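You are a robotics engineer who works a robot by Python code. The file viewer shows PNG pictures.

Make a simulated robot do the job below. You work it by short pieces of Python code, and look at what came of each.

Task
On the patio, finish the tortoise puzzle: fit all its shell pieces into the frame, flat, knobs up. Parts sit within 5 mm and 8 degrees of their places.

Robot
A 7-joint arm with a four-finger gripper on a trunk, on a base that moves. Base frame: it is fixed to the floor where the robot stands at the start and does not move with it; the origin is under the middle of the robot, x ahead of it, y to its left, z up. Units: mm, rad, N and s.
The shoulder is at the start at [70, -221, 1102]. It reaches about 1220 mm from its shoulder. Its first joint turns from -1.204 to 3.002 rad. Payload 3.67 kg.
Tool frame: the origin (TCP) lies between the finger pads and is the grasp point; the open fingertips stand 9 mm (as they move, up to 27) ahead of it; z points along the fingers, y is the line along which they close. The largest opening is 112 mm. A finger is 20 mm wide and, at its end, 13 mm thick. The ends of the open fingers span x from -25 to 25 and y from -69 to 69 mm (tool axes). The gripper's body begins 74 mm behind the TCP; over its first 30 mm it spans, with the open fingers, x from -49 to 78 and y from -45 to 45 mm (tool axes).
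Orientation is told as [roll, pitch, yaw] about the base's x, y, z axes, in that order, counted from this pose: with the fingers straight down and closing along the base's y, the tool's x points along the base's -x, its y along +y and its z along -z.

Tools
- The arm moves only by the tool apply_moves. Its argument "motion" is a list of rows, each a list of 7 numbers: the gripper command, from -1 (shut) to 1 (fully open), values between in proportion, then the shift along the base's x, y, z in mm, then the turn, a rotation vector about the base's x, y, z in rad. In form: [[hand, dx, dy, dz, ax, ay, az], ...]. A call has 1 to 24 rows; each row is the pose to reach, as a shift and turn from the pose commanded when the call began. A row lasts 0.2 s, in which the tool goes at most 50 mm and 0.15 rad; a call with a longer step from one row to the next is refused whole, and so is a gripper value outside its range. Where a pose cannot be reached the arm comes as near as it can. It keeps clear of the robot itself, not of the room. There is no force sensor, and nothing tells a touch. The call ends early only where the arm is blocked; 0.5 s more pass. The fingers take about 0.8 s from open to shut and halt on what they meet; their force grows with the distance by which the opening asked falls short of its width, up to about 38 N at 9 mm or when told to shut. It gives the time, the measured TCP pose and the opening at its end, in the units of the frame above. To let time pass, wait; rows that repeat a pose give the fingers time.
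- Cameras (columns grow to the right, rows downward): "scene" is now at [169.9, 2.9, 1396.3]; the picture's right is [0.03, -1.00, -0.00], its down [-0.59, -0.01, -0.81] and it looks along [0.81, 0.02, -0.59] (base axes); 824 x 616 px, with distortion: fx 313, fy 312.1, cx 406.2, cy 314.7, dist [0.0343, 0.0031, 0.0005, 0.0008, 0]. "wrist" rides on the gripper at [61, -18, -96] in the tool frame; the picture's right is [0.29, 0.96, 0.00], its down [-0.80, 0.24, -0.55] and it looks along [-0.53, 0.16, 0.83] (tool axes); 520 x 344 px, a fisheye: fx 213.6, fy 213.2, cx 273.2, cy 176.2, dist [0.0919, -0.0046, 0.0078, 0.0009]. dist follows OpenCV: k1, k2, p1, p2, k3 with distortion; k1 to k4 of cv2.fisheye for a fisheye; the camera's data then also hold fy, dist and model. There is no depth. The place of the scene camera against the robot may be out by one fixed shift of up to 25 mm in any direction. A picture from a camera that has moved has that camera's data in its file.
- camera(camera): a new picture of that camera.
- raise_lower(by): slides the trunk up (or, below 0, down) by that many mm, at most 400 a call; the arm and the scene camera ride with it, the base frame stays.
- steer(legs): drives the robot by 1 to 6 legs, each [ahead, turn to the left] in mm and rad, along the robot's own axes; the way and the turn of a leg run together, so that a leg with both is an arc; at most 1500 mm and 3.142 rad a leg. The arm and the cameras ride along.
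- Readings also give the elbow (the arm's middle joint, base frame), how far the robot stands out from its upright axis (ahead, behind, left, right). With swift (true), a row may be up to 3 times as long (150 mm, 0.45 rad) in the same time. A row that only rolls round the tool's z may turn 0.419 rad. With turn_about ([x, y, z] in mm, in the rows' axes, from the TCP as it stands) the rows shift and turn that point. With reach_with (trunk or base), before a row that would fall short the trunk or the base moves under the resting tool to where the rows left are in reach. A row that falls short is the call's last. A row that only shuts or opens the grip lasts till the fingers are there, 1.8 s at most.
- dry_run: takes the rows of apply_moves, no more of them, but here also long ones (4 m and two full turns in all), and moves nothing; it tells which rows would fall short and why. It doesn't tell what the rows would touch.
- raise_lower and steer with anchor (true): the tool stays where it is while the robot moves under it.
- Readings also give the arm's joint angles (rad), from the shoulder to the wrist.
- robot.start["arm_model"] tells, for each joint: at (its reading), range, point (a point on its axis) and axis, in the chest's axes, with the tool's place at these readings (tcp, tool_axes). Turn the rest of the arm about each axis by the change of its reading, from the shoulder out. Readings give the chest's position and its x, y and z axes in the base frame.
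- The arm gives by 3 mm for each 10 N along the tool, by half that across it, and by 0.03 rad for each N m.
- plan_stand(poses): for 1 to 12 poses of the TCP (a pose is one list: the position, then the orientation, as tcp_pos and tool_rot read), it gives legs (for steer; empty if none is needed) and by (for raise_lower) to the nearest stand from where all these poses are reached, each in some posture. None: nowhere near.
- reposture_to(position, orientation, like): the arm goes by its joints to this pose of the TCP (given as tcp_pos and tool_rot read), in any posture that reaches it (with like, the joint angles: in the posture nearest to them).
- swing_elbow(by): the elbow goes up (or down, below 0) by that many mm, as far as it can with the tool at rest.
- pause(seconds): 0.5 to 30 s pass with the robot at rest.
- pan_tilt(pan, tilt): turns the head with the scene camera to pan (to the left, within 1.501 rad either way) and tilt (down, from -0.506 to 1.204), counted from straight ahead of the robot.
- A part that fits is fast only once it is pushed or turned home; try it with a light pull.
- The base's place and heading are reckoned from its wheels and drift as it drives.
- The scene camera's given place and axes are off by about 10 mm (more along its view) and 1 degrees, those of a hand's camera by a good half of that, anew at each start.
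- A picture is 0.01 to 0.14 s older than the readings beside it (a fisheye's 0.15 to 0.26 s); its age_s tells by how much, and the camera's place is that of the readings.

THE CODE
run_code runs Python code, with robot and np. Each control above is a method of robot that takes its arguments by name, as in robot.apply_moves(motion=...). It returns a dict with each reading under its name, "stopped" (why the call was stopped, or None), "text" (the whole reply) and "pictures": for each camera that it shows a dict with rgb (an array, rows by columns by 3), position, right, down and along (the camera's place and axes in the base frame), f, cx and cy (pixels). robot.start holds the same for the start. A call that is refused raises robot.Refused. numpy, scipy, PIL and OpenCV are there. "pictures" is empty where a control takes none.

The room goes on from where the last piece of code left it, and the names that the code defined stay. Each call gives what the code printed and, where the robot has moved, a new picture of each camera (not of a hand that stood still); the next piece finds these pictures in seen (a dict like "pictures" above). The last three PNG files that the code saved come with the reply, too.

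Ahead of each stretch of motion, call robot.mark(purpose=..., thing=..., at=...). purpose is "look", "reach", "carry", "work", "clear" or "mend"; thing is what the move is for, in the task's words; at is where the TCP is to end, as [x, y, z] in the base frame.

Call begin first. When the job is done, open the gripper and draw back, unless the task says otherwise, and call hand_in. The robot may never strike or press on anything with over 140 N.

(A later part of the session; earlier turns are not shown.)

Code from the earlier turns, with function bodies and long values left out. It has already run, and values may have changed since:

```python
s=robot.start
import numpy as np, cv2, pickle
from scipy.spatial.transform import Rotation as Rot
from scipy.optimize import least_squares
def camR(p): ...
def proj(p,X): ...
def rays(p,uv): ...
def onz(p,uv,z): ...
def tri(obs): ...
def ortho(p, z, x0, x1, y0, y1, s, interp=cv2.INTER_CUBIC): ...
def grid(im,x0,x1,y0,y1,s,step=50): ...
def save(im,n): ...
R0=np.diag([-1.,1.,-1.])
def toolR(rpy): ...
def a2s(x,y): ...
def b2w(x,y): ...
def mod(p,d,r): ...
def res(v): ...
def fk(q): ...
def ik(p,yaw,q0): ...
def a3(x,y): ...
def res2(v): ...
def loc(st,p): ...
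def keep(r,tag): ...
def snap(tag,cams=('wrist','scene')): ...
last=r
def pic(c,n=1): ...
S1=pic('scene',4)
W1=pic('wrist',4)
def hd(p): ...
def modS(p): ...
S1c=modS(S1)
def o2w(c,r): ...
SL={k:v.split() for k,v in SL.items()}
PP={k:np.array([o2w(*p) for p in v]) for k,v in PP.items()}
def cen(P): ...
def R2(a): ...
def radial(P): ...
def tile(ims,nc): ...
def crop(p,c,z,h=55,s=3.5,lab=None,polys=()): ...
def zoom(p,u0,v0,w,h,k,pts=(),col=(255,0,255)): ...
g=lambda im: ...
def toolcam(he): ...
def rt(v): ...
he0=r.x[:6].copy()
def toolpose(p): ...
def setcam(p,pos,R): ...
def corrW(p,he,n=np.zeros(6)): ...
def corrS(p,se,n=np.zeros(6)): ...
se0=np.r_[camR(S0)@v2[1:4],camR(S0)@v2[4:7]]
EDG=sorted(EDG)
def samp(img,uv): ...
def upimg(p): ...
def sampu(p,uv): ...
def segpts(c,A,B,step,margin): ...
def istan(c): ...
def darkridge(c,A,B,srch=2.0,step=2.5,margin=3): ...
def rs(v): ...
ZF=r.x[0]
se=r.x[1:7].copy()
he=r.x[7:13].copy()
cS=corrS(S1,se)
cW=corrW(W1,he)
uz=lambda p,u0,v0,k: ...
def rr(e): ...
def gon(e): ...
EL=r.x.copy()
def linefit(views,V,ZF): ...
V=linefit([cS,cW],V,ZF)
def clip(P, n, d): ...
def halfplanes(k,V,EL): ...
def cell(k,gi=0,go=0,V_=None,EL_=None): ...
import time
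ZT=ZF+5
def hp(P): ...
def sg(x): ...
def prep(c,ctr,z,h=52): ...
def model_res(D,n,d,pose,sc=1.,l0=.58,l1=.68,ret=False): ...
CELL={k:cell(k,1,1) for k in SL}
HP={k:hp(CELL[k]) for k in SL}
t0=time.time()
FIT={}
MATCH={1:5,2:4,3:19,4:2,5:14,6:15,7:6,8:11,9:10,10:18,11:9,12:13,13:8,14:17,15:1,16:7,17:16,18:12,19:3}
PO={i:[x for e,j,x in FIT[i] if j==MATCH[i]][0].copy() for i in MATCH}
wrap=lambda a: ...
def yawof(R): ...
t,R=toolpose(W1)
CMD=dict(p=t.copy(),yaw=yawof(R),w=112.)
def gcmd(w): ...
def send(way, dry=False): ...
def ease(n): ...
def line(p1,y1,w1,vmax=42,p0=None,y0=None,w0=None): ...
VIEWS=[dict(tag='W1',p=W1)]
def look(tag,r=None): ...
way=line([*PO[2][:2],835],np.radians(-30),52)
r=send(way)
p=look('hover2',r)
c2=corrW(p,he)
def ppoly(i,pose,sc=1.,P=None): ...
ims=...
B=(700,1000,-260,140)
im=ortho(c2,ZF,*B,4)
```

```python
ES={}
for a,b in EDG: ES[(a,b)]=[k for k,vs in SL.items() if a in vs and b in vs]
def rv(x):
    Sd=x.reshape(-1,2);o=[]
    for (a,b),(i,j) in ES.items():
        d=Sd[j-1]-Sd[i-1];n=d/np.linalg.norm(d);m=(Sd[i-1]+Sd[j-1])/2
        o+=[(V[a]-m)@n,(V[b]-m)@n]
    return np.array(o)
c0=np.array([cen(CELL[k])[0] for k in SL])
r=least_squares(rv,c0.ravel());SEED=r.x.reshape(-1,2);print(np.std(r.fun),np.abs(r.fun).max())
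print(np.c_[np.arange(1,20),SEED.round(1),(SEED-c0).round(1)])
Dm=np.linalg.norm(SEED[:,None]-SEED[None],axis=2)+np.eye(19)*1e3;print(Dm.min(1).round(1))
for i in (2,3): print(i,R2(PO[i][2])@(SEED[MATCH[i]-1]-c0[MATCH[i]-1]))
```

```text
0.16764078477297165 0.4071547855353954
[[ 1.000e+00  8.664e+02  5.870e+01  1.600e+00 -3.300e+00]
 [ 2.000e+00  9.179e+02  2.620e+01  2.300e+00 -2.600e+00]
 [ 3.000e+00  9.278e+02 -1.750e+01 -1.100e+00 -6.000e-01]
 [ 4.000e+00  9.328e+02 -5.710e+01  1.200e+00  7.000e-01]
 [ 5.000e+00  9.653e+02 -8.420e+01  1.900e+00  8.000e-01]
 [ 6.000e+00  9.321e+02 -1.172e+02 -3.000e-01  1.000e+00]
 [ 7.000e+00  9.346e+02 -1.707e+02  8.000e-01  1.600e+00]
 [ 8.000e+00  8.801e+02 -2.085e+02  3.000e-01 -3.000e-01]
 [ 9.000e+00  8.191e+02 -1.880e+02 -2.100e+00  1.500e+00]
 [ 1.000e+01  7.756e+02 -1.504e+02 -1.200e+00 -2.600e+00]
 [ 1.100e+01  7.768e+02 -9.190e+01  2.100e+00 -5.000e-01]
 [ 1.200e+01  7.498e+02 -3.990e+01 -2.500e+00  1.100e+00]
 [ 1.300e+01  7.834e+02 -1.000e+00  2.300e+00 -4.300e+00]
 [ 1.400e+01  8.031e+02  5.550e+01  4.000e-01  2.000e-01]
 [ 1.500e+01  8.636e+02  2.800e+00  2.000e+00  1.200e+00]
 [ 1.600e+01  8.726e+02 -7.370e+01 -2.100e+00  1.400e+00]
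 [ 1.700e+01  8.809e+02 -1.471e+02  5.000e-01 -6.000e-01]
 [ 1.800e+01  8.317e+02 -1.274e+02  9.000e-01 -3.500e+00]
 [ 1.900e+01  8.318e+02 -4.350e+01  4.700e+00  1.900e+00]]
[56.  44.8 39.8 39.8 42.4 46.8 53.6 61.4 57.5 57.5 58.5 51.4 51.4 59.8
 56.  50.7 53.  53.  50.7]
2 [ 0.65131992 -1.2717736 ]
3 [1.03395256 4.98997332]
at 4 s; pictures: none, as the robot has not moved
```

```python
def mkmask(poly,k=3,dil=3):
    m=np.zeros((344,520),np.uint8);cv2.fillPoly(m,[np.round(np.array(poly)/k).astype(np.int32)],1)
    m|=(cv2.GaussianBlur(W1['rgb'].max(2),(3,3),0)<6).astype(np.uint8)
    return cv2.dilate(m,np.ones((2*dil+1,2*dil+1),np.uint8))>0
MK52=mkmask([(636,338),(704,345),(700,420),(675,480),(668,560),(610,695),(590,700),(572,710),(560,900),(565,935),(600,905),(925,915),(932,810),(922,770),(905,760),(880,610),(912,540),(940,542),(927,500),(965,420),(1020,440),(1070,550),(1130,565),(1153,610),(1135,640),(1178,895),(1250,930),(1300,1032),(190,1032),(230,960),(275,920),(320,850),(392,805),(420,680),(480,520),(478,440),(520,415),(575,410),(630,360)],dil=2)
MK112=mkmask([(440,328),(516,335),(510,565),(425,695),(420,760),(540,860),(600,905),(1030,945),(1085,855),(1010,680),(1052,615),(1074,580),(1120,502),(1180,525),(1265,660),(1345,710),(1260,920),(1300,1032),(190,1032),(300,870),(178,470),(210,425),(300,425)],dil=2)
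VIEWS[0]['mask']=MK112;VIEWS[1]['mask']=MK52
S2=pic('scene',3);S2.pop('all')
mS1=np.zeros((616,824),bool);mS1[:400,240:362]=True
mS2=np.zeros((616,824),np.uint8);cv2.fillPoly(mS2,[np.array([(255,300),(318,300),(320,370),(338,400),(338,462),(255,445)]),np.array([(540,250),(824,250),(824,616),(655,616),(650,500),(595,380)])],1);mS2=mS2>0
SV=[dict(tag='S1',p=S1,mask=mS1),dict(tag='S2',p=S2,mask=mS2)]
pk=dict(T=(530,738),S=(620,735),U=(466,680),V=(745,552),C=(737,472),D=(772,440),B=(607,430),E=(947,393),F=(955,283),G=(1040,455),L=(1050,566),M=(943,700),N=(946,752),O=(1088,847),P=(1228,795),K=(1248,648),J=(1318,610),Q=(808,873),R=(767,872),H=(1185,373))
o2=np.array([proj(c2,np.array([1000-q[1]/4,140-q[0]/4,ZF])) for q in pk.values()]);oS_=np.array([proj(cS,np.r_[V[k],ZF]) for k in pk]);oW_=np.array([proj(cW,np.r_[V[k],ZF]) for k in pk])
# photometric piece fit with knob offset
def prep(c,ctr,z,h=55,mask=None):
    a=np.arange(0,6.28,.3);uv=proj(c,np.c_[ctr[0]+h*np.cos(a),ctr[1]+h*np.sin(a),np.full(len(a),z)]);u0,v0=np.floor(uv.min(0)).astype(int);u1,v1=np.ceil(uv.max(0)).astype(int)
    U,Vv=np.meshgrid(np.arange(max(u0,0),min(u1,c['rgb'].shape[1])),np.arange(max(v0,0),min(v1,c['rgb'].shape[0])));px=np.stack([U.ravel(),Vv.ravel()],1)
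    if mask is not None: px=px[~mask[px[:,1],px[:,0]]]
    X=onz(c,px,z)[:,:2];k=np.linalg.norm(X-ctr,axis=1)<h;px=px[k];X=X[k]
    J=np.stack([onz(c,px+[1,0],z)[:,:2]-X,onz(c,px+[0,1],z)[:,:2]-X],-1).mean(0)
    lean=(ctr-c['position'][:2])/(c['position'][2]-z)
    return X,c['rgb'][px[:,1],px[:,0]].astype(float),J,lean
def model_res(D,n,d,x,l0=.6,l1=.7,blur=.36,sc=1,hk=21,rk=7,co_=False):
    X,I,J,lean=D;nw=n@R2(x[2]).T;Y=X-x[:2];t=Y@nw.T;w=np.linalg.norm(nw@J,axis=1)*blur;d=d*sc;kd=n@x[3:5]
    top=sg(((d-t)/w).min(1));line=sg(((kd+l1*(d-kd)-t)/w).min(1))-sg(((kd+l0*(d-kd)-t)/w).min(1))
    bd=((d+.5+np.maximum(0,-(nw@lean)*8)-t));body=sg((bd/w).min(1));ao=np.exp(np.minimum(bd.min(1),0)/5)
    Y=Y-R2(x[2])@x[3:5];L=np.linalg.norm(lean)*hk;e=lean/np.linalg.norm(lean);a=np.clip(Y@e,0,L);kn=sg((rk-np.linalg.norm(Y-a[:,None]*e,axis=1))/w.mean());kt=sg((rk*1.08-np.linalg.norm(Y-L*e,axis=1))/w.mean());kn=np.maximum(kn,kt)
    ka=np.exp(-np.maximum(np.linalg.norm(Y,axis=1)-7,0)/6)
    A=np.stack([(1-body)*(1-kn),(1-body)*(1-kn)*ao,(body-top)*(1-kn),(top-line)*(1-kn),line*(1-kn),top*ka*(1-kn),kn-kt,kt],1)
    co=np.linalg.solve(A.T@A+1e-2*np.eye(8),A.T@I)
    if co_: return co
    return (A@co-I).ravel()
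def phfit(c,i,x0,z,mask=None,fixk=False,blurs=(1.2,.36),slot=None):
    D=prep(c,x0[:2],z,mask=mask);x=np.array(x0,float);H=HP[slot or MATCH[i]]
    for b in blurs:
        if fixk: r=least_squares(lambda y:model_res(D,*H,np.r_[y,x[3:5]],blur=b),x[:3],x_scale=[1,1,.03],max_nfev=25);x[:3]=r.x
        else: r=least_squares(lambda y:model_res(D,*H,y,blur=b),x,x_scale=[1,1,.03,1,1],max_nfev=25);x=r.x
    return x,np.sqrt(np.mean(r.fun**2))
PF={}
for i in MATCH:
    row=[]
    for nm,c,m,ok in (('S',corrS(S2,se) if i in(5,6) else cS,mS2 if i in(5,6) else mS1,True),('W1',cW,MK112,i in(1,2,3,4,5,6,7,11,14)),('h2',c2,MK52,i in(2,3,5,7))):
        if ok:
            x,e=phfit(c,i,np.r_[PO[i][:3],0,0],ZT,m);PF[i,nm]=(x,c);row.append('%s %s %.1f e%.1f'%(nm,x[[0,1,3,4]].round(1),np.degrees(wrap(-x[2])),e))
    print(i,*row,sep=' | ')
```

```text
1 | S [690.  299.9  -1.4   5.8] 120.2 e14.3 | W1 [691.3 300.7   1.4   3.4] 120.4 e12.3
2 | S [791.9 226.4   3.    3. ] 93.6 e14.5 | W1 [ 7.926e+02  2.279e+02  5.000e+00 -2.000e-01] 92.0 e12.3 | h2 [ 7.864e+02  2.242e+02  6.200e+00 -7.000e-01] 92.9 e12.0
3 | S [815.5 397.7  -3.1  -4.3] -56.9 e15.2 | W1 [814.4 398.   -3.   -6.2] -56.5 e13.8 | h2 [809.9 396.3  -2.6  -4.3] -56.5 e15.3
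4 | S [928.7 257.2   6.6   7.8] 1.3 e14.9 | W1 [928.2 258.6   6.3   5.2] 1.7 e10.4
code21:21: RuntimeWarning: Mean of empty slice.
  J=np.stack([onz(c,px+[1,0],z)[:,:2]-X,onz(c,px+[0,1],z)[:,:2]-X],-1).mean(0)
numpy/_core/_methods.py:136: RuntimeWarning: invalid value encountered in divide
  ret = um.true_divide(
numpy/_core/fromnumeric.py:3860: RuntimeWarning: Mean of empty slice.
  return _methods._mean(a, axis=axis, dtype=dtype,
numpy/_core/_methods.py:144: RuntimeWarning: invalid value encountered in scalar divide
  ret = ret.dtype.type(ret / rcount)
5 | S [1068.2  410.7    0.     0. ] 113.0 enan | W1 [1067.5  410.1   -5.7    2.3] 113.5 e10.7 | h2 [1066.7  407.5   -8.4    5.5] 113.7 e11.2
6 | S [1135.   294.9   -1.6    4.7] 62.6 e14.9 | W1 [ 1.137e+03  2.949e+02 -1.100e+00  3.000e+00] 63.8 e10.7
7 | S [1083.1   98.7   17.9   -2.7] -30.4 e13.3 | W1 [1086.1  100.4   11.3   -4.3] -29.7 e10.8 | h2 [1080.7   93.6   14.8   -7.6] -28.0 e10.1
8 | S [1092.6  -34.1   -4.7    1.2] 171.4 e9.9
9 | S [1138.7 -133.2  -10.    -0. ] -160.5 e11.9
10 | S [ 1.2277e+03 -2.2120e+02  3.3000e+00 -7.0000e-01] -4.2 e11.7
11 | S [1190.3 -355.4   -5.    -8.4] -71.6 e11.3 | W1 [1195.6 -354.8   -7.    -7.4] -71.6 e12.1
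12 | S [1258.8 -471.4   10.3    6.1] 73.4 e12.7
13 | S [1153.8 -559.    -5.5  -10.1] -81.0 e13.6
14 | S [ 1.0529e+03 -3.7160e+02  8.0000e-01  9.0000e-01] 28.8 e10.5 | W1 [ 1.0553e+03 -3.6820e+02  1.4000e+00 -8.0000e-01] 30.0 e13.0
15 | S [1051.1 -473.7   -2.2    4.2] 91.9 e12.5
16 | S [ 9.302e+02 -3.879e+02 -7.000e-01 -1.040e+01] -42.4 e13.0
17 | S [ 9.450e+02 -5.415e+02 -3.000e-01  7.500e+00] -153.3 e17.0
18 | S [ 812.7 -414.8    3.4    1. ] 90.7 e18.4
19 | S [ 8.426e+02 -5.664e+02 -1.550e+01 -6.000e-01] -128.2 e15.4
at 4 s; pictures: none, as the robot has not moved
```

```python
np.set_printoptions(suppress=True,linewidth=160)
from scipy.sparse import lil_matrix
NB={k:[] for k in SL}
for (a,b),(i,j) in ES.items(): NB[i].append(j);NB[j].append(i)
def lines_all(Sd,EL):
    L={}
    for i in NB:
        for j in NB[i]:
            d=Sd[j-1]-Sd[i-1];n=d/np.hypot(*d);L[i,j]=(n,n@(Sd[i-1]+Sd[j-1])/2)
    Gn=gon(EL)
    for m in range(14):
        a,b=Gn[m],Gn[(m+1)%14];d=b-a;n=np.array([-d[1],d[0]])/np.hypot(*d)
        if n@(EL[:2]-a)>0:n=-n
        L[0,m]=(n,n@a)
    return L
def cellsegs(k,G,gi=None,go=None):
    gi=G['gi'][0] if gi is None else gi;go=G['go'][0] if go is None else go
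    L=lines_all(G['seed'].reshape(-1,2),G['el']);ids=[(k,j) for j in NB[k]]+[(0,m) for m in range(14)]
    P=np.array([[0,-1000],[2000,-1000],[2000,1000],[0,1000.]])
    for e in ids: P=clip(P,L[e][0],L[e][1]-(gi if e[0] else go))
    out=[]
    for a,b in zip(P,np.roll(P,-1,0)):
        m=(a+b)/2;e=min(ids,key=lambda e:abs(L[e][0]@m-L[e][1]+(gi if e[0] else go)));out.append((e,a,b))
    return P,out
def unmasked(mask,uv):
    if mask is None: return np.ones(len(uv),bool)
    q=np.round(uv).astype(int);return ~mask[np.clip(q[:,1],0,mask.shape[0]-1),np.clip(q[:,0],0,mask.shape[1]-1)]
def profs(c,uv,d,nr,ts): return np.mean([sampu(c,uv[:,None]+ts[None,:,None]*nr[:,None]+a*d[:,None]) for a in(-.7,0,.7)],0)
def knobhide(c,X,knobs,r=9.):
    # X Nx3 hidden by knob cylinders (x,y,z0,z1)
    ok=np.ones(len(X),bool);o=c['position']
    for kx,ky,z0,z1 in knobs:
        f=lambda z:o[:2]+(X[:,:2]-o[:2])*((z-o[2])/(X[:,2]-o[2]))[:,None]
        a=f(np.maximum(z0,X[:,2]));b=f(z1);e=b-a;t=np.clip(((np.array([kx,ky])-a)*e).sum(1)/np.maximum((e*e).sum(1),1e-9),0,1)
        ok&=np.linalg.norm(a+e*t[:,None]-[kx,ky],axis=1)>r
    return ok
def pxpermm(c,X,n3,nr): return ((proj(c,X+n3*.1)-proj(c,X))*nr).sum(1)*10
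def chromaedge(c,A,B,n,mask,knobs,srch=2.,step=2.5,margin=2.5,inw=2.5):
    o=segpts(c,A,B,step,margin)
    if o is None: return np.zeros((0,2))
    X,uv,d,nr=o;k=pxpermm(c,X,np.r_[n,0],nr);nr=nr*np.sign(k)[:,None]
    ok=unmasked(mask,uv)&knobhide(c,X,knobs)
    if not ok.any(): return np.zeros((0,2))
    uv,d,nr=uv[ok],d[ok],nr[ok];ts=np.arange(-srch-inw,srch+2.51,.25);pr=profs(c,uv,d,nr,ts);out=[];m=int(inw*4)
    Wd=np.array([.66,.59,.46]);Wd/=np.linalg.norm(Wd)
    for i in range(len(uv)):
        q=pr[i]-np.outer(pr[i]@Wd,Wd);ref=q[int(srch*4)];nn=np.linalg.norm(ref)
        if nn<10: continue
        a=q@ref/nn;gd=a[m-4:-14]-a[m+4:-6];j=gd.argmax()
        if j==0 or j==len(gd)-1: continue
        j+=m;hi=a[j-9:j-5].mean();lo=a[j+5:j+9].min()
        if hi-lo<0.5*nn or hi<0.6*nn: continue
        h=(hi+lo)/2;cr=[t for t in range(j-4,j+4) if a[t]>=h>a[t+1]]
        if cr: t=cr[0];out.append(uv[i]+nr[i]*(ts[t]+.25*(a[t]-h)/(a[t]-a[t+1])))
    return np.array(out).reshape(-1,2)
def whiteridge(c,A,B,n,wmm,mask,knobs,srch=2.,step=2.5,margin=2.5):
    o=segpts(c,A,B,step,margin)
    if o is None: return np.zeros((0,2))
    X,uv,d,nr=o;k=np.abs(pxpermm(c,X,np.r_[n,0],nr)).mean();hw=np.round((wmm*k/2+1.5)*4)/4
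    ok=unmasked(mask,uv)&knobhide(c,X,knobs,9+wmm/2+1/k)
    if not ok.any(): return np.zeros((0,2))
    uv,d,nr=uv[ok],d[ok],nr[ok];ts=np.arange(-srch-hw,srch+hw+.01,.25);pr=profs(c,uv,d,nr,ts);m=int(hw*4);out=[]
    L=pr@np.array([.2,.5,.3]);mi=max(1,int(wmm*k*2)-1)
    for i in range(len(uv)):
        l=L[i];sm=np.convolve(l,np.ones(2*mi+1)/(2*mi+1),'same');rr=sm[m:-m]-(l[:-2*m]+l[2*m:])/2;j=rr.argmax()
        if j==0 or j==len(rr)-1: continue
        a,b=l[j],l[j+2*m]
        if rr[j]<10 or abs(a-b)>0.6*rr[j]: continue
        w=l[j:j+2*m+1]-np.linspace(a,b,2*m+1);w=np.clip(w-0.25*w.max(),0,.55*w.max())
        out.append(uv[i]+nr[i]*(w*ts[j:j+2*m+1]).sum()/w.sum())
    return np.array(out).reshape(-1,2)
def isgreen(c): return (c[...,1]>c[...,0]*1.06)&(c[...,1]>c[...,2]*1.25)&(c[...,0]>c[...,2]*1.1)
def rimedge(c,A,B,n,mask,knobs,srch=2.,step=3,margin=4):
    o=segpts(c,A,B,step,margin)
    if o is None: return np.zeros((0,2))
    X,uv,d,nr=o;k=pxpermm(c,X,np.r_[n,0],nr);nr=-nr*np.sign(k)[:,None]
    ok=unmasked(mask,uv)&knobhide(c,X,knobs)
    if not ok.any(): return np.zeros((0,2))
    uv,d,nr=uv[ok],d[ok],nr[ok];ts=np.arange(-srch-2.5,srch+2.51,.25);pr=profs(c,uv,d,nr,ts);out=[]
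    for i in range(len(uv)):
        if not isgreen(pr[i,2]) or pr[i,2,1]<90: continue
        a=pr[i,:,1]-0.5*pr[i,:,0]-.15*pr[i,:,2];gd=a[7:-13]-a[13:-7];j=gd.argmax()
        if j==0 or j==len(gd)-1 or gd[j]<8: continue
        out.append(uv[i]+nr[i]*(ts[j+10]+.25*.5*(gd[j-1]-gd[j+1])/(gd[j-1]-2*gd[j]+gd[j+1]-1e-9)))
    return np.array(out).reshape(-1,2)
def viewcam(v,G):
    n=G.get('n_'+v['tag'],np.zeros(6))
    return corrS(v['p'],G['se'],n) if v['p']['model']=='radial' else corrW(v['p'],G['he'],n)
def topiece(X,pose,kh): return (X-kh)@R2(pose[2]).T+pose[:2]
def meas_piece(c,i,pose,z,G,mask,knobs=(),srch=2.,edges=True):
    kh=G['kh%d'%i];P,sgs=cellsegs(MATCH[i],G);L=lines_all(G['seed'].reshape(-1,2),G['el']);out=[];lm=G['lm'][0]
    kn=[(pose[0],pose[1],z,z+22)]+list(knobs)
    for e,a,b in sgs:
        n=R2(pose[2])@L[e][0];dd=L[e][0]@(a-kh)
        A,B=[np.r_[topiece(x,pose,kh),z] for x in(a,b)]
        k=np.linalg.norm(proj(c,(A+B)/2+np.r_[n,0])-proj(c,(A+B)/2))
        if edges and dd*.3*k>3:
            uv=chromaedge(c,A,B,n,mask,kn,srch)
            if len(uv): out.append(('e',e,uv))
        A,B=[np.r_[topiece(kh+lm*(x-kh),pose,kh),z] for x in(a,b)]
        uv=whiteridge(c,A,B,n,dd*.1,mask,kn,srch)
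        if len(uv): out.append(('w',e,uv))
    return out
def meas_frame(c,G,mask,knobs=(),srch=2.,covered=(),vis=None):
    out=[];L=lines_all(G['seed'].reshape(-1,2),G['el'])
    for k in SL:
        for e,a,b in cellsegs(k,G,0,0)[1]:
            if e[0] and e[1]>k and k not in covered and e[1] not in covered:
                uv=darkridge(c,np.r_[a,G['zf']],np.r_[b,G['zf']],srch,margin=4)
                if len(uv):
                    X=onz(c,uv,G['zf'][0]);ok=unmasked(mask,uv)&knobhide(c,X,knobs,11);uv=uv[ok]
                    if len(uv): out.append(('d',e,uv))
    Gn=gon(G['el'])
    for m in range(14):
        uv=rimedge(c,np.r_[Gn[m],G['zr']],np.r_[Gn[(m+1)%14],G['zr']],L[0,m][0],mask,knobs,srch)
        if len(uv): out.append(('r',(0,m),uv))
    return out
def pack(c,obs,z,sig=.25,floor=.12):
    # -> arrays of camera-frame rays, kinds, ids, weights
    if not obs: return None
    uv=np.vstack([o[2] for o in obs]);kind=np.concatenate([[o[0]]*len(o[2]) for o in obs]);ids=[o[1] for o in obs for _ in o[2]]
    r=rays(c,uv)@camR(c).T;X=onz(c,uv,z);mm=np.maximum(np.linalg.norm(onz(c,uv+[1,0],z)-X,axis=1),np.linalg.norm(onz(c,uv+[0,1],z)-X,axis=1))
    w=1/np.hypot(sig*mm,floor)*np.where((kind=='e')|(kind=='r'),.6,1)
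    return dict(r=r,kind=kind,idx=np.array([LIDX[e] for e in ids]),w=w,uv=uv)
LKEYS=list(lines_all(SEED,EL).keys());LIDX={e:i for i,e in enumerate(LKEYS)};ISRIM=np.array([e[0]==0 for e in LKEYS])
def linearr(G):
    L=lines_all(G['seed'].reshape(-1,2),G['el']);return np.array([L[e][0] for e in LKEYS]),np.array([L[e][1] for e in LKEYS])
def planepts(pos,Rc,r,z):
    w=r@Rc;return pos[:2]+w[:,:2]*((z-pos[2])/w[:,2])[:,None]
def res_frame(pos,Rc,o,G,LA):
    z=np.where(o['kind']=='d',G['zf'][0],G['zr'][0]);X=planepts(pos,Rc,o['r'],z)
    return (LA[0][o['idx']]*X).sum(1)-LA[1][o['idx']]
def res_piece(pos,Rc,o,G,LA,pose,kh,z):
    X=(planepts(pos,Rc,o['r'],z)-pose[:2])@R2(pose[2]);n=LA[0][o['idx']];d=LA[1][o['idx']]-np.where(ISRIM[o['idx']],G['go'][0],G['gi'][0])-n@kh
    return (n*X).sum(1)-np.where(o['kind']=='w',G['lm'][0]*d,d+G['eb'][0])
# coarse re-calibration with junctions and piece centroids
def rc(v):
    cs=corrS(S1,v[2:8]);cw=corrW(W1,v[8:14]);ch=corrW(p,v[8:14]);X=onz(cw,oW_,v[0]);o=[(proj(cs,X)-oS_).ravel()/.5,(proj(ch,X)-o2).ravel()/.5]
    for (i,nm),(x,c) in PF.items():
        if nm!='W1' and (i,'W1') in PF and not(nm=='S' and i in(5,6)):
            X=onz(cw,proj(PF[i,'W1'][1],np.r_[PF[i,'W1'][0][:2],ZT]),v[1]);o.append((proj(cs if nm=='S' else ch,X)[0]-proj(c,np.r_[x[:2],ZT]))/.5)
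    return np.r_[np.concatenate(o),(v[2:5]-se0[:3])/10,(v[5:8]-se0[3:])/.015,(v[8:11]-he0[:3])/1,(v[11:14]-he0[3:])/.007]
r=least_squares(rc,np.r_[ZF,ZT,se,he]);print(r.x.round(4),np.std(r.fun));print(np.sqrt(np.diag(np.linalg.inv(r.jac.T@r.jac))).round(4));vv=r.x
```

```text
[724.6765 727.2077  31.9891   2.0755  17.4443  -0.003   -0.0248  -0.0258   9.9173   9.5672   5.6198  -0.0063   0.007   -0.0273] 1.4313815128319112
[1.3397 1.5168 3.9189 3.5135 1.8995 0.0046 0.0052 0.0051 0.7588 0.734  0.9953 0.0021 0.0019 0.0056]
at 4 s; pictures: none, as the robot has not moved
```

```python
print(S1['position'],S2['position'],S1['along'],S2['along'],S1['right'],S2['right'])
for box in[(370,390,540,550),(20,360,200,480),(20,20,240,250)]:
    a=S1['rgb'][box[1]:box[3],box[0]:box[2]].mean(2).astype(np.float32);b=S2['rgb'][box[1]:box[3],box[0]:box[2]].mean(2).astype(np.float32)
    cc,wm=cv2.findTransformECC(a,b,np.eye(2,3,dtype=np.float32),cv2.MOTION_TRANSLATION);print(wm[:,2],cc)
def rc2(v,sn=(1.5,.004)):
    cs=corrS(S1,v[2:8]);cw=corrW(W1,v[8:14],v[14:20]);ch=corrW(p,v[8:14],v[20:26]);X=onz(cw,oW_,v[0]);o=[(proj(cs,X)-oS_).ravel()/.5,(proj(ch,X)-o2).ravel()/.5]
    for (i,nm),(x,c) in PF.items():
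        if nm!='W1' and (i,'W1') in PF and not(nm=='S' and i in(5,6)):
            X=onz(cw,proj(PF[i,'W1'][1],np.r_[PF[i,'W1'][0][:2],ZT]),v[1]);o.append((proj(cs if nm=='S' else ch,X)[0]-proj(c,np.r_[x[:2],ZT]))/.5)
    s6=np.repeat(sn,3)
    return np.r_[np.concatenate(o),(v[2:5]-se0[:3])/10,(v[5:8]-se0[3:])/.015,(v[8:11]-he0[:3])/1,(v[11:14]-he0[3:])/.007,v[14:20]/s6,v[20:26]/s6]
for sn in[(.5,.002),(1.5,.004),(5,.01)]:
    r=least_squares(rc2,np.r_[ZF,ZT,se,he,np.zeros(12)],args=(sn,));print(sn,r.cost,r.x[:2],r.x[2:].reshape(-1,6).round(4),sep='\n')
print(r.fun.round(1))
for q in (s,last,VIEWS[1]['r']):
    t,R,_=fk(q['joint angles']);Ca=np.array(q['chest axes']).T;print(np.array(q['chest position'])+Ca@t,q['tcp_pos'],Rot.from_matrix(Ca@R@R0.T).as_euler('xyz').round(4),q['tool_rot'])
```

```text
[ 451.2   30.6 1396. ] [ 448.4   30.4 1396.3] [ 0.8009  0.0922 -0.5917] [ 0.8019  0.0919 -0.5904] [ 0.1143 -0.9935 -0.0001] [ 0.1139 -0.9935  0.0001]
[-0.2642471 -0.511902 ] 0.9620700953603619
[0.29285103 0.01732901] 0.9950213906998367
[1.0415504  0.76331186] 0.9951920721866302
(0.5, 0.002)
32.86700050545258
[727.98328073 727.48415046]
[[25.9431  2.1827 19.2275 -0.0069 -0.001  -0.0121]
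 [ 6.521   4.7882  5.6287 -0.005   0.0071 -0.0041]
 [-1.1428 -0.2993 -0.0849  0.001   0.0041 -0.0038]
 [ 1.1142  0.3056  0.0982 -0.0038 -0.0024  0.0041]]
(1.5, 0.004)
15.559595872669956
[728.65899318 727.89980187]
[[22.978   3.1923 17.0114 -0.0043  0.0096 -0.0092]
 [ 5.5453  2.9251  5.616  -0.0041  0.0029  0.0045]
 [-2.6559 -0.7308  0.2183  0.0009  0.0041 -0.0036]
 [ 2.4588  0.7274 -0.1101 -0.0036 -0.0025  0.0039]]
(5, 0.01)
10.259584686626606
[725.6719264  724.84801847]
[[23.6989  2.2627 11.0524 -0.0033  0.0128 -0.0087]
 [ 5.2203  2.3909  5.653  -0.0036  0.0014  0.007 ]
 [-3.642  -1.1615  1.2241  0.0012  0.0039 -0.0031]
 [ 2.4879  1.4241 -1.0906 -0.0031 -0.0028  0.0042]]
[ 0.2 -0.4  0.2 -0.3  0.2 -0.4 -0.  -0.  -0.1  0.1 -0.1  0.2 -0.   0.1 -0.2  0.3 -0.3  0.5 -0.2  0.3 -0.1  0.2  0.1 -0.1  0.1 -0.1  0.2 -0.2  0.2 -0.  -0.
  0.2 -0.1  0.3  0.3 -0.4  0.3 -0.4 -0.3  0.5  0.4  0.6  1.1 -0.3 -1.  -0.6  0.8  0.6  0.2 -0.6  0.1 -0.2 -0.5 -0.5 -0.8  0.5 -0.2 -0.2 -0.3 -0.2  0.4  0.8
 -0.7 -0.6  0.2 -0.  -0.6 -0.4  0.4 -0.3 -0.9  0.   0.7  0.6  0.3  0.5  0.6  0.7  0.   0.3 -0.  -0.7 -0.  -0.1 -0.2 -0.4 -0.5  0.9  0.6 -0.2 -0.2  0.6 -0.8
  0.2  0.3 -0.6 -0.1  0.1  0.5 -0.4 -0.2  0.4  0.2 -0.2  0.4 -0.5 -0.2  0.8  0.1  0.1 -0.  -0.1  0.  -0.1 -0.7 -0.2  0.2  0.1  0.4 -0.3  0.5  0.3 -0.2 -0.3
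 -0.3  0.4]
[519.76968337 136.72465604 999.20778735] [519.8, 135.4, 998.6] [ 0.0004 -0.0004  0.0012] [0.001, 0.0, -0.001]
[786.22673468 196.95494058 997.2818482 ] [787.6, 196.0, 998.4] [0.0004 0.0035 0.0891] [0.001, 0.003, 0.088]
[790.65928019 226.40952825 836.0258551 ] [788.9, 225.2, 836.1] [ 0.0022  0.0036 -0.5211] [0.001, 0.006, -0.521]
at 4 s; pictures: none, as the robot has not moved
```

```python
r=robot.pause(seconds=0.5);pb=look('hover2b',r);print(p['age_s'],pb['age_s'],p['position'],pb['position'],p['along'],pb['along'],r['t'])
def shift(a,b,box):
    a=a['rgb'][box[1]:box[3],box[0]:box[2]].mean(2).astype(np.float32);b=b['rgb'][box[1]:box[3],box[0]:box[2]].mean(2).astype(np.float32)
    cc,wm=cv2.findTransformECC(a,b,np.eye(2,3,dtype=np.float32),cv2.MOTION_TRANSLATION);return wm[:,2]
for box in[(238,70,312,138),(385,60,465,150),(30,60,130,230)]: print(shift(p,pb,box))
S3=pic('scene',3);print(S2['position'],S3['position'],S2['along'],S3['along'],shift(S2,S3,(370,390,540,550)))
```

```text
hover2b tcp(cam) [789.13 224.98 837.02] err [-3.43 -0.69  2.02] rpy [-0.0012  0.0026 -0.5224] yawerr 0.0012 ([789.0, 225.0, 836.4], 51.5, [2.436, -0.255, 0.688, 2.004, -0.569, -0.506, 1.805], [280.9, 12.9, 1103.1])
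0.185 0.195 [728.  239.7 932.7] [727.9 239.6 932.9] [ 0.535  -0.1247 -0.8357] [ 0.5363 -0.1262 -0.8346] 4.8
[-0.4751461   0.30717218]
[-0.96601176 -0.15657064]
[-0.09537107  0.80678403]
[ 448.4   30.4 1396.3] [ 448.5   30.2 1396.3] [ 0.8019  0.0919 -0.5904] [ 0.8018  0.0921 -0.5904] [0.01366084 0.00344152]
at 5 s; pictures: scene, wrist
```

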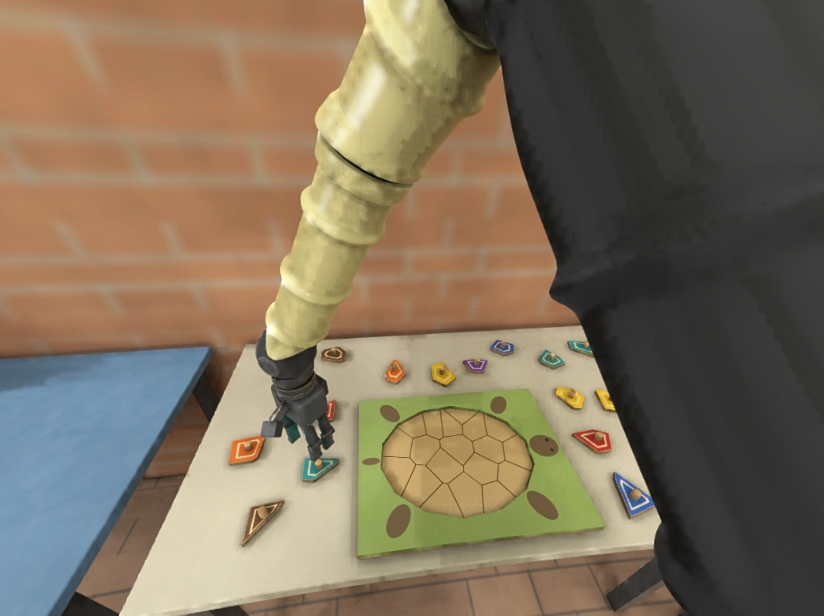

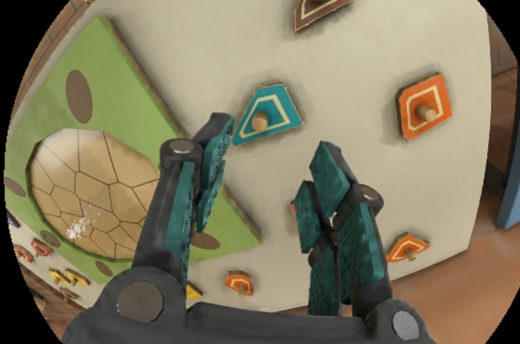

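```python
VIEWS[2]['mask']=MK52
VIEWS[0]['sn']=(4,.006);VIEWS[1]['sn']=(1,.006);VIEWS[2]['sn']=(.4,.002);SV[0]['sn']=(3,.003);SV[1]['sn']=(.3,.0005)
r=least_squares(rc2,np.r_[ZF,ZT,se,he,np.zeros(12)],args=((3,.005),));vv=r.x;print(vv[:2])
A1=lambda x:np.array([float(x)])
G=dict(he=vv[8:14].copy(),se=vv[2:8].copy(),zf=A1(vv[0]),zr=A1(vv[0]+8),zt=A1(vv[1]),gi=A1(1.),go=A1(1.5),lm=A1(.65),eb=A1(0),n_W1=vv[14:20].copy(),n_hover2=vv[20:26].copy(),n_hover2b=vv[20:26].copy(),n_S1=np.zeros(6),n_S2=np.zeros(6))
cS_new=viewcam(SV[0],G)
remap=lambda X,z0,z1,c0=cS,c1=cS_new:onz(c1,proj(c0,np.c_[np.reshape(X,(-1,2)),np.full(len(np.reshape(X,(-1,2))),z0)]),z1)[:,:2]
V2={k:remap(V[k],ZF,G['zf'][0])[0] for k in V};V_old=V;V=V2
r=least_squares(rv,remap(SEED,ZF,G['zf'][0]).ravel());G['seed']=r.x.copy()
tg=remap(gon(EL),EL[6],G['zr'][0]);G['el']=least_squares(lambda e:(gon(e)-tg).ravel(),EL[:6]).x
def refresh():
    for k in SL: CELL[k]=cellsegs(k,G)[0];HP[k]=hp(CELL[k])
refresh()
def x2pose(i,x): # photometric params -> knob pose, knob home
    return np.r_[x[:2]+R2(x[2])@x[3:5],x[2]],cen(CELL[MATCH[i]])[0]+x[3:5]
def pose2x(i,pose,kh):
    ko=kh-cen(CELL[MATCH[i]])[0];return np.r_[pose[:2]-R2(pose[2])@ko,pose[2],ko]
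for i in MATCH:
    nm='h2' if i in(2,3) else 'W1' if i in(1,4,5,6,7) else 'S';x,c=PF[i,nm];cn=viewcam({'h2':VIEWS[1],'W1':VIEWS[0],'S':SV[0]}[nm],G)
    x=x.copy();x[:2]=remap(x[:2],ZT,G['zt'][0],c,cn)[0];G['p%d'%i],G['kh%d'%i]=x2pose(i,x)
VIEWS[0]['pieces']=[1,2,3,4,5,6,7];VIEWS[1]['pieces']=[];VIEWS[2]['pieces']=[1,2,3,5,7];SV[0]['pieces']=[i for i in MATCH if i not in(5,6)];SV[1]['pieces']=[1,2,3,6,7,8,9,10,11,14,16,18]
def measure_view(v,srch=2.):
    c=viewcam(v,G);v['of']=pack(c,meas_frame(c,G,v['mask'],srch=srch,covered=v.get('covered',()),knobs=v.get('knobs',())),G['zf'][0]) if v.get('frame',True) else None
    v['op']={i:pack(c,meas_piece(c,i,G['p%d'%i],G['zt'][0],G,v['mask'],srch=srch),G['zt'][0]) for i in v['pieces']};v['op']={i:o for i,o in v['op'].items() if o is not None}
PRI={'he':(he0.copy(),np.r_[1,1,1,.007,.007,.006]),'se':(se0.copy(),np.r_[10,10,10,.015,.015,.015]),'eb':(A1(0),A1(.001))}
def BA(views,keys,verbose=True,nfev=12):
    keys=list(keys)+['n_'+v['tag'] for v in views]
    for v in views: G.setdefault('n_'+v['tag'],np.zeros(6))
    off=np.cumsum([0]+[len(G[k]) for k in keys]);sl={k:slice(off[i],off[i+1]) for i,k in enumerate(keys)};x0=np.concatenate([G[k] for k in keys])
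    def blocks(x):
        H=dict(G);H.update({k:x[s_] for k,s_ in sl.items()});LA=linearr(H);out=[]
        for v in views:
            c=viewcam(v,H);pos,Rc=c['position'],np.array([c['right'],c['down'],c['along']]);dep=['he' if c['model']=='fisheye' else 'se','n_'+v['tag'],'seed','el']
            if v.get('of') is not None: out.append((res_frame(pos,Rc,v['of'],H,LA)*v['of']['w'],dep+['zf','zr'],v['tag']+' frame',v['of']['w']))
            for i,o in v.get('op',{}).items(): out.append((res_piece(pos,Rc,o,H,LA,H['p%d'%i],H['kh%d'%i],H['zt'][0])*o['w'],dep+['zt','gi','go','lm','eb','p%d'%i,'kh%d'%i],v['tag']+' P%d'%i,o['w']))
            for i,o in v.get('oq',{}).items(): out.append((res_piece(pos,Rc,o,H,LA,H['q%d'%i],H['kh%d'%i],H['zq'][0])*o['w'],dep+['zq','gi','go','lm','eb','q%d'%i,'kh%d'%i],v['tag']+' Q%d'%i,o['w']))
        out=[(np.sign(r)*np.sqrt(2*np.log1p(r*r/2))*.6,d,t,r/w) for r,d,t,w in out]
        for v in views: out.append((H['n_'+v['tag']]/np.repeat(v['sn'],3) if len(v['sn'])==2 else H['n_'+v['tag']]/v['sn'],['n_'+v['tag']],None,None))
        for k in keys:
            if k in PRI: out.append(((H[k]-PRI[k][0])/PRI[k][1],[k],None,None))
            elif k[:2]!='n_': out.append(((H[k]-G[k])/(10 if k not in('lm',) else .2),[k],None,None))
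        return out
    b=blocks(x0);Sp=lil_matrix((sum(len(r[0]) for r in b),len(x0)),dtype=bool);o=0
    for r_,dep,_,_ in b:
        for k in dep:
            if k in sl: Sp[o:o+len(r_),sl[k]]=True
        o+=len(r_)
    from scipy.optimize._numdiff import approx_derivative,group_columns
    Sp=Sp.tocsc();gr=group_columns(Sp);f=lambda x:np.concatenate([r[0] for r in blocks(x)]);x=x0.copy();r_=f(x);lam=1e-6
    for it in range(nfev):
        J=approx_derivative(f,x,method='2-point',abs_step=1e-6,f0=r_,sparsity=(Sp,gr));Hh=(J.T@J).toarray();gg=J.T@r_
        for t in range(8):
            dx=-np.linalg.solve(Hh+lam*np.diag(np.diag(Hh)),gg);rn=f(x+dx)
            if rn@rn<r_@r_: break
            lam*=20
        else: break
        imp=r_@r_-rn@rn;x=x+dx;r_=rn;lam=max(lam/20,1e-10)
        if imp<.02: break
    sd=np.sqrt(np.diag(np.linalg.inv(Hh)))
    for k in keys: G[k]=x[sl[k]].copy()
    refresh()
    if verbose:
        print('cost',round(r_@r_),len(r_),'it',it)
        for k in keys:
            if k in('he','se','zf','zr','zt','zq','gi','go','lm','eb','el') or (k[:2]=='n_' and verbose>1): print(k,G[k].round(4),'+-',sd[sl[k]].round(4))
        if verbose>1: print('; '.join('%s %d %.2f'%(t,len(m),np.median(np.abs(m))*1.48) for r_,d,t,m in blocks(x) if t))
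GL=['he','se','zf','zr','zt','gi','go','lm','seed','el'];PK=['p%d'%i for i in MATCH]+['kh%d'%i for i in MATCH]
use=[VIEWS[0],VIEWS[2],SV[0],SV[1]];t0=time.time()
for it in range(3):
    for v_ in use: measure_view(v_,2.5 if it==0 else 1.5)
    BA(use,GL+PK,verbose=2 if it==2 else 1);print(time.time()-t0)
```

```text
[726.94429525 726.22218686]
cost 305 2589 it 11
he [ 4.7816  3.0543  5.7007 -0.0022  0.002   0.003 ] +- [0.9085 0.9018 0.9809 0.0023 0.0023 0.0033]
se [17.1073  4.0629 13.3242 -0.0028  0.0176 -0.0177] +- [2.4554 2.0536 2.2322 0.0024 0.0033 0.0024]
zf [728.7738] +- [1.4404]
zr [737.5664] +- [1.4404]
zt [729.4027] +- [1.3954]
gi [1.3392] +- [0.1015]
go [1.2305] +- [0.4012]
lm [0.6418] +- [0.0027]
el [844.6899 -67.9238 123.7244 167.1256   0.2206   0.3051] +- [1.0798 1.1002 0.4998 0.6289 0.0047 0.0064]
12.468592882156372
cost 123 2552 it 3
he [ 4.9075  2.6204  5.646  -0.0023  0.0019  0.0033] +- [0.9077 0.9011 0.9809 0.0021 0.0022 0.0033]
se [16.1668  4.5062 13.5434 -0.0026  0.0187 -0.0182] +- [2.4421 2.007  2.2124 0.0023 0.0033 0.0023]
zf [730.06] +- [1.3968]
zr [738.2741] +- [1.4065]
zt [730.0531] +- [1.3807]
gi [1.3689] +- [0.1013]
go [1.1642] +- [0.4054]
lm [0.643] +- [0.0028]
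el [843.9557 -67.7996 123.4904 166.9401   0.2209   0.3053] +- [1.0641 1.0972 0.4893 0.6205 0.0046 0.0062]
18.731076955795288
cost 127 2581 it 2
he [ 4.9756  2.5341  5.6228 -0.0023  0.0018  0.0035] +- [0.9072 0.9008 0.9809 0.0021 0.0022 0.0033]
se [15.8356  4.8932 14.0846 -0.0025  0.0188 -0.0182] +- [2.4151 2.0076 2.1982 0.0023 0.0033 0.0023]
zf [730.3963] +- [1.392]
zr [738.5485] +- [1.4005]
zt [730.3689] +- [1.3761]
gi [1.3565] +- [0.1004]
go [1.0613] +- [0.4028]
lm [0.6422] +- [0.0027]
el [843.6897 -67.4875 123.3384 166.7412   0.2217   0.3068] +- [1.0511 1.0882 0.4853 0.6131 0.0046 0.0063]
n_W1 [-6.3331 -1.415  -0.1916 -0.0023  0.0013 -0.0017] +- [0.826  0.7847 0.7503 0.0023 0.0024 0.0019]
n_hover2b [ 0.098  -0.0079  0.0075  0.0001 -0.0001  0.0006] +- [0.3925 0.3934 0.3969 0.0018 0.0018 0.0018]
n_S1 [ 0.1535  0.0506 -0.0728 -0.0001  0.0002  0.0001] +- [0.9185 0.8655 0.6539 0.001  0.0014 0.0008]
n_S2 [ 0.0026  0.0057 -0.0033  0.      0.     -0.    ] +- [0.2985 0.2985 0.2984 0.0005 0.0005 0.0005]
W1 frame 306 0.11; W1 P1 37 0.38; W1 P2 44 0.38; W1 P3 46 0.27; W1 P4 35 0.34; W1 P5 28 0.72; W1 P6 13 0.22; W1 P7 14 0.55; hover2b frame 256 0.20; hover2b P1 25 0.15; hover2b P2 93 0.27; hover2b P3 88 0.12; hover2b P5 32 0.31; hover2b P7 18 0.50; S1 frame 337 0.18; S1 P1 29 0.16; S1 P2 22 0.20; S1 P3 50 0.32; S1 P4 25 0.44; S1 P7 13 0.74; S1 P8 18 0.67; S1 P9 11 0.39; S1 P10 11 0.23; S1 P11 17 0.56; S1 P12 9 0.42; S1 P13 26 1.18; S1 P14 10 0.41; S1 P15 21 0.78; S1 P16 39 0.42; S1 P17 32 0.32; S1 P18 46 0.11; S1 P19 44 0.17; S2 frame 337 0.19; S2 P1 31 0.12; S2 P2 21 0.30; S2 P3 42 0.26; S2 P6 12 0.65; S2 P7 13 0.68; S2 P8 18 0.55; S2 P9 11 0.37; S2 P10 12 0.59; S2 P11 17 0.40; S2 P14 9 0.35; S2 P16 39 0.32; S2 P18 43 0.11
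24.236136198043823
at 5 s; pictures: none, as the robot has not moved
```

```python
def outline(i,pose,sc=1.):
    kh=G['kh%d'%i];return topiece(kh+sc*(CELL[MATCH[i]]-kh),pose,kh)
def circ(c,r): a=np.arange(0,6.3,.2);return np.c_[c[0]+r*np.cos(a),c[1]+r*np.sin(a)]
MG=(255,0,255)
def ovl(c,i,pose,z,h=55,s=8,extra=()):
    return crop(c,cen(outline(i,pose))[0],z,h=h,s=s,lab=i,polys=[(outline(i,pose),MG),(outline(i,pose,G['lm'][0]),MG),(circ(pose,7),MG)]+list(extra))
c=viewcam(VIEWS[2],G)
save(tile([ovl(c,i,G['p%d'%i],G['zt'][0]) for i in(2,3)],2),'a.png')
def edgerep(c,o,i,pose,z):
    r_=res_piece(c['position'],camR(c),o,G,linearr(G),pose,G['kh%d'%i],z)
    print(i,[(kd,LKEYS[j],int(m.sum()),round(float(np.median(r_[m])),2)) for kd in'ew' for j in np.unique(o['idx']) for m in[(o['kind']==kd)&(o['idx']==j)] if m.any()])
for i in(2,3): edgerep(c,VIEWS[2]['op'][i],i,G['p%d'%i],G['zt'][0]);print(G['p%d'%i],G['kh%d'%i])
# fingertip depth at 51.5 mm opening
tc=toolcam(G['he']);zp=[(352,172),(252,608),(1208,405),(1092,678),(1040,797)];TPs=[(24.9,-1),(-4.7,-1),(24.9,1),(4.7,1),(-4.7,1)]
ob=np.array([uz(q,200,100,10) for q in zp])
r=least_squares(lambda v:(proj(tc,np.array([[x,s_*v[0],v[1]] for x,s_ in TPs]))-ob).ravel(),[26,22]);print(r.x,r.fun.round(1))
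# knob height from its top in P3 and P2
for i in(2,3):
    D=prep(c,cen(outline(i,G['p%d'%i]))[0],G['zt'][0],mask=MK52);x=pose2x(i,G['p%d'%i],G['kh%d'%i])
    print(least_squares(lambda v:model_res(D,*HP[MATCH[i]],x,hk=v[0],rk=v[1],l0=v[2],l1=v[3]),[21,7,.6,.7]).x)
```

```text
2 [('e', (4, 16), 15, -0.04), ('e', (4, 3), 26, -0.21), ('e', (4, 6), 8, -0.11), ('e', (4, 5), 16, -0.26), ('w', (4, 16), 9, 0.05), ('w', (4, 3), 7, 0.21), ('w', (4, 6), 4, 0.08), ('w', (4, 5), 8, 0.2)]
[783.34138049 217.7991611    4.6864958 ] [924.65209787 -54.97573844]
3 [('e', (19, 18), 1, -0.16), ('e', (19, 16), 17, -0.08), ('e', (19, 11), 13, -0.24), ('e', (19, 12), 1, -0.26), ('e', (19, 13), 14, -0.23), ('e', (19, 15), 15, 0.01), ('w', (19, 18), 1, -0.3), ('w', (19, 16), 3, 0.02), ('w', (19, 11), 7, 0.02), ('w', (19, 12), 1, -0.05), ('w', (19, 13), 8, -0.04), ('w', (19, 15), 7, -0.15)]
[805.88068615 381.21418924   0.99165449] [811.4776357  -48.36966789]
[26.00303077 25.3739033 ] [-0.8 -0.9 -0.1 -0.3 -0.1  0.1 -0.8  0.5 -0.8  0.3]
[20.18233036  7.15475303  0.57549422  0.71309086]
[19.67964975  6.68684257  0.57590341  0.70227356]
at 5 s; pictures: a.png
```

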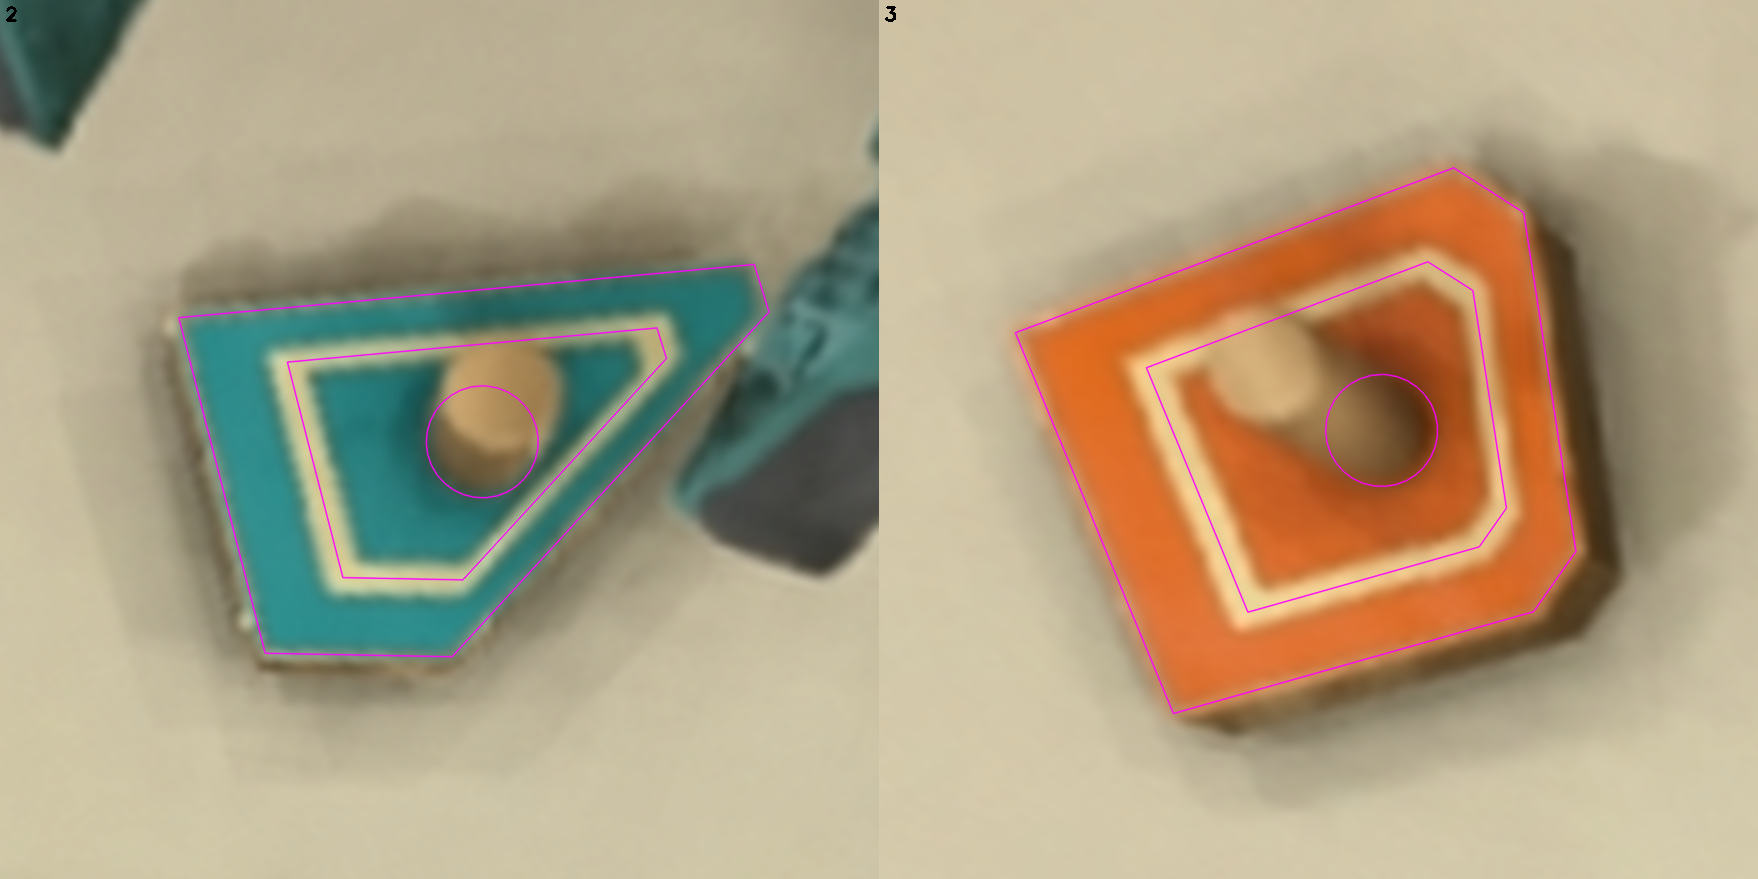

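```python
def truetool(v):
    t,R=toolpose(v['p']);n=G.get('n_'+v['tag'],np.zeros(6));return t+n[:3],Rot.from_rotvec(n[3:]).as_matrix()@R
t,R=truetool(VIEWS[2]);CMD['p']=t.copy()
def descend(p1,y1,w1,fr=(.2,.5,.76,.92,1.)):
    p0,y0,w0=CMD['p'],CMD['yaw'],CMD['w'];p1=np.array(p1,float);out=[]
    for u in fr:
        h=min(1,u*1.9);out.append((np.r_[p0[:2]+(p1[:2]-p0[:2])*h,p0[2]+(p1[2]-p0[2])*u],y0+(y1-y0)*h,w0+(w1-w0)*h))
    return out
ZG=761.5
robot.mark(purpose='reach',thing='teal shell piece',at=[*map(float,G['p2'][:2]),ZG])
r=send(descend([*G['p2'][:2],ZG],CMD['yaw'],30,fr=(.2,.5,.76,.92,.985,1)));print(r['text'])
p=look('low2',r)
c=corrW(p,G['he'])
save(np.hstack([g(zoom(p,190,70,170,170,6)),cv2.resize(ovl(c,2,G['p2'],G['zt'][0]),(1020,1020))]),'a.png')
```

```text
t: 7.2
tcp_pos: [784.4, 218.1, 761.6]
tool_rot: [-0.001, 0.002, -0.52]
gripper_width: 29.6
joint angles: [2.318, -0.311, 0.628, 1.998, -0.731, -0.403, 1.946]
elbow: [727.9, 9.7, 1410.7]
joints allow a turn about the tool's z of: [0.0, -5.411]
trunk travel left (down, up): [-550.0, 290.0]
robot x, y, heading: [280.0, 11.7, 0.089]
stands out: [576.0, 280.0, 300.0, 306.0]
chest position: [279.6, 12.7, 1104.4]
chest axes: [[0.9961, 0.0887, -0.0001], [-0.0887, 0.9961, 0.0], [0.0001, 0.0, 1.0]]
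head pan, tilt: [0.026, 0.632]
low2 tcp(cam) [782.73 219.93 761.08] err [-0.62  2.13 -0.42] rpy [-0.0004  0.0019 -0.5223] yawerr 0.0013 ([784.4, 218.1, 761.6], 29.6, [2.318, -0.311, 0.628, 1.998, -0.731, -0.403, 1.946], [279.6, 12.7, 1104.4])
at 7 s; pictures: scene, wrist
```

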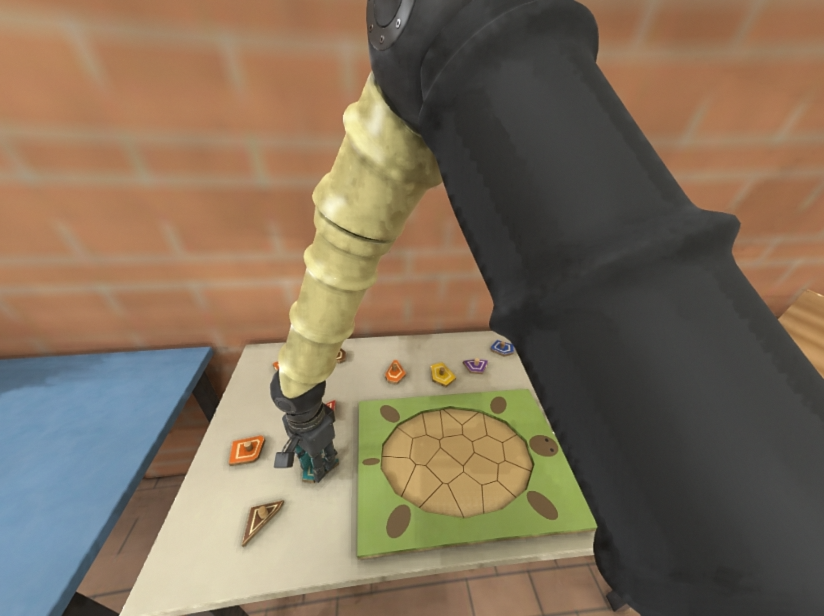

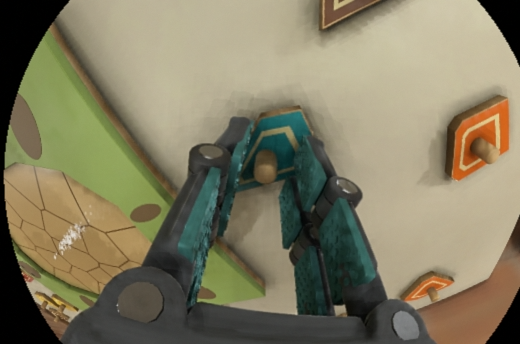

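```python
save(np.hstack([g(zoom(p,190,70,170,170,6)),cv2.resize(ovl(c,2,G['p2'],G['zt'][0]),(1020,1020))]),'l1.png')
save(zoom(p,0,0,520,344,3),'l2.png')
```

```text
at 7 s; pictures: l2.png
```

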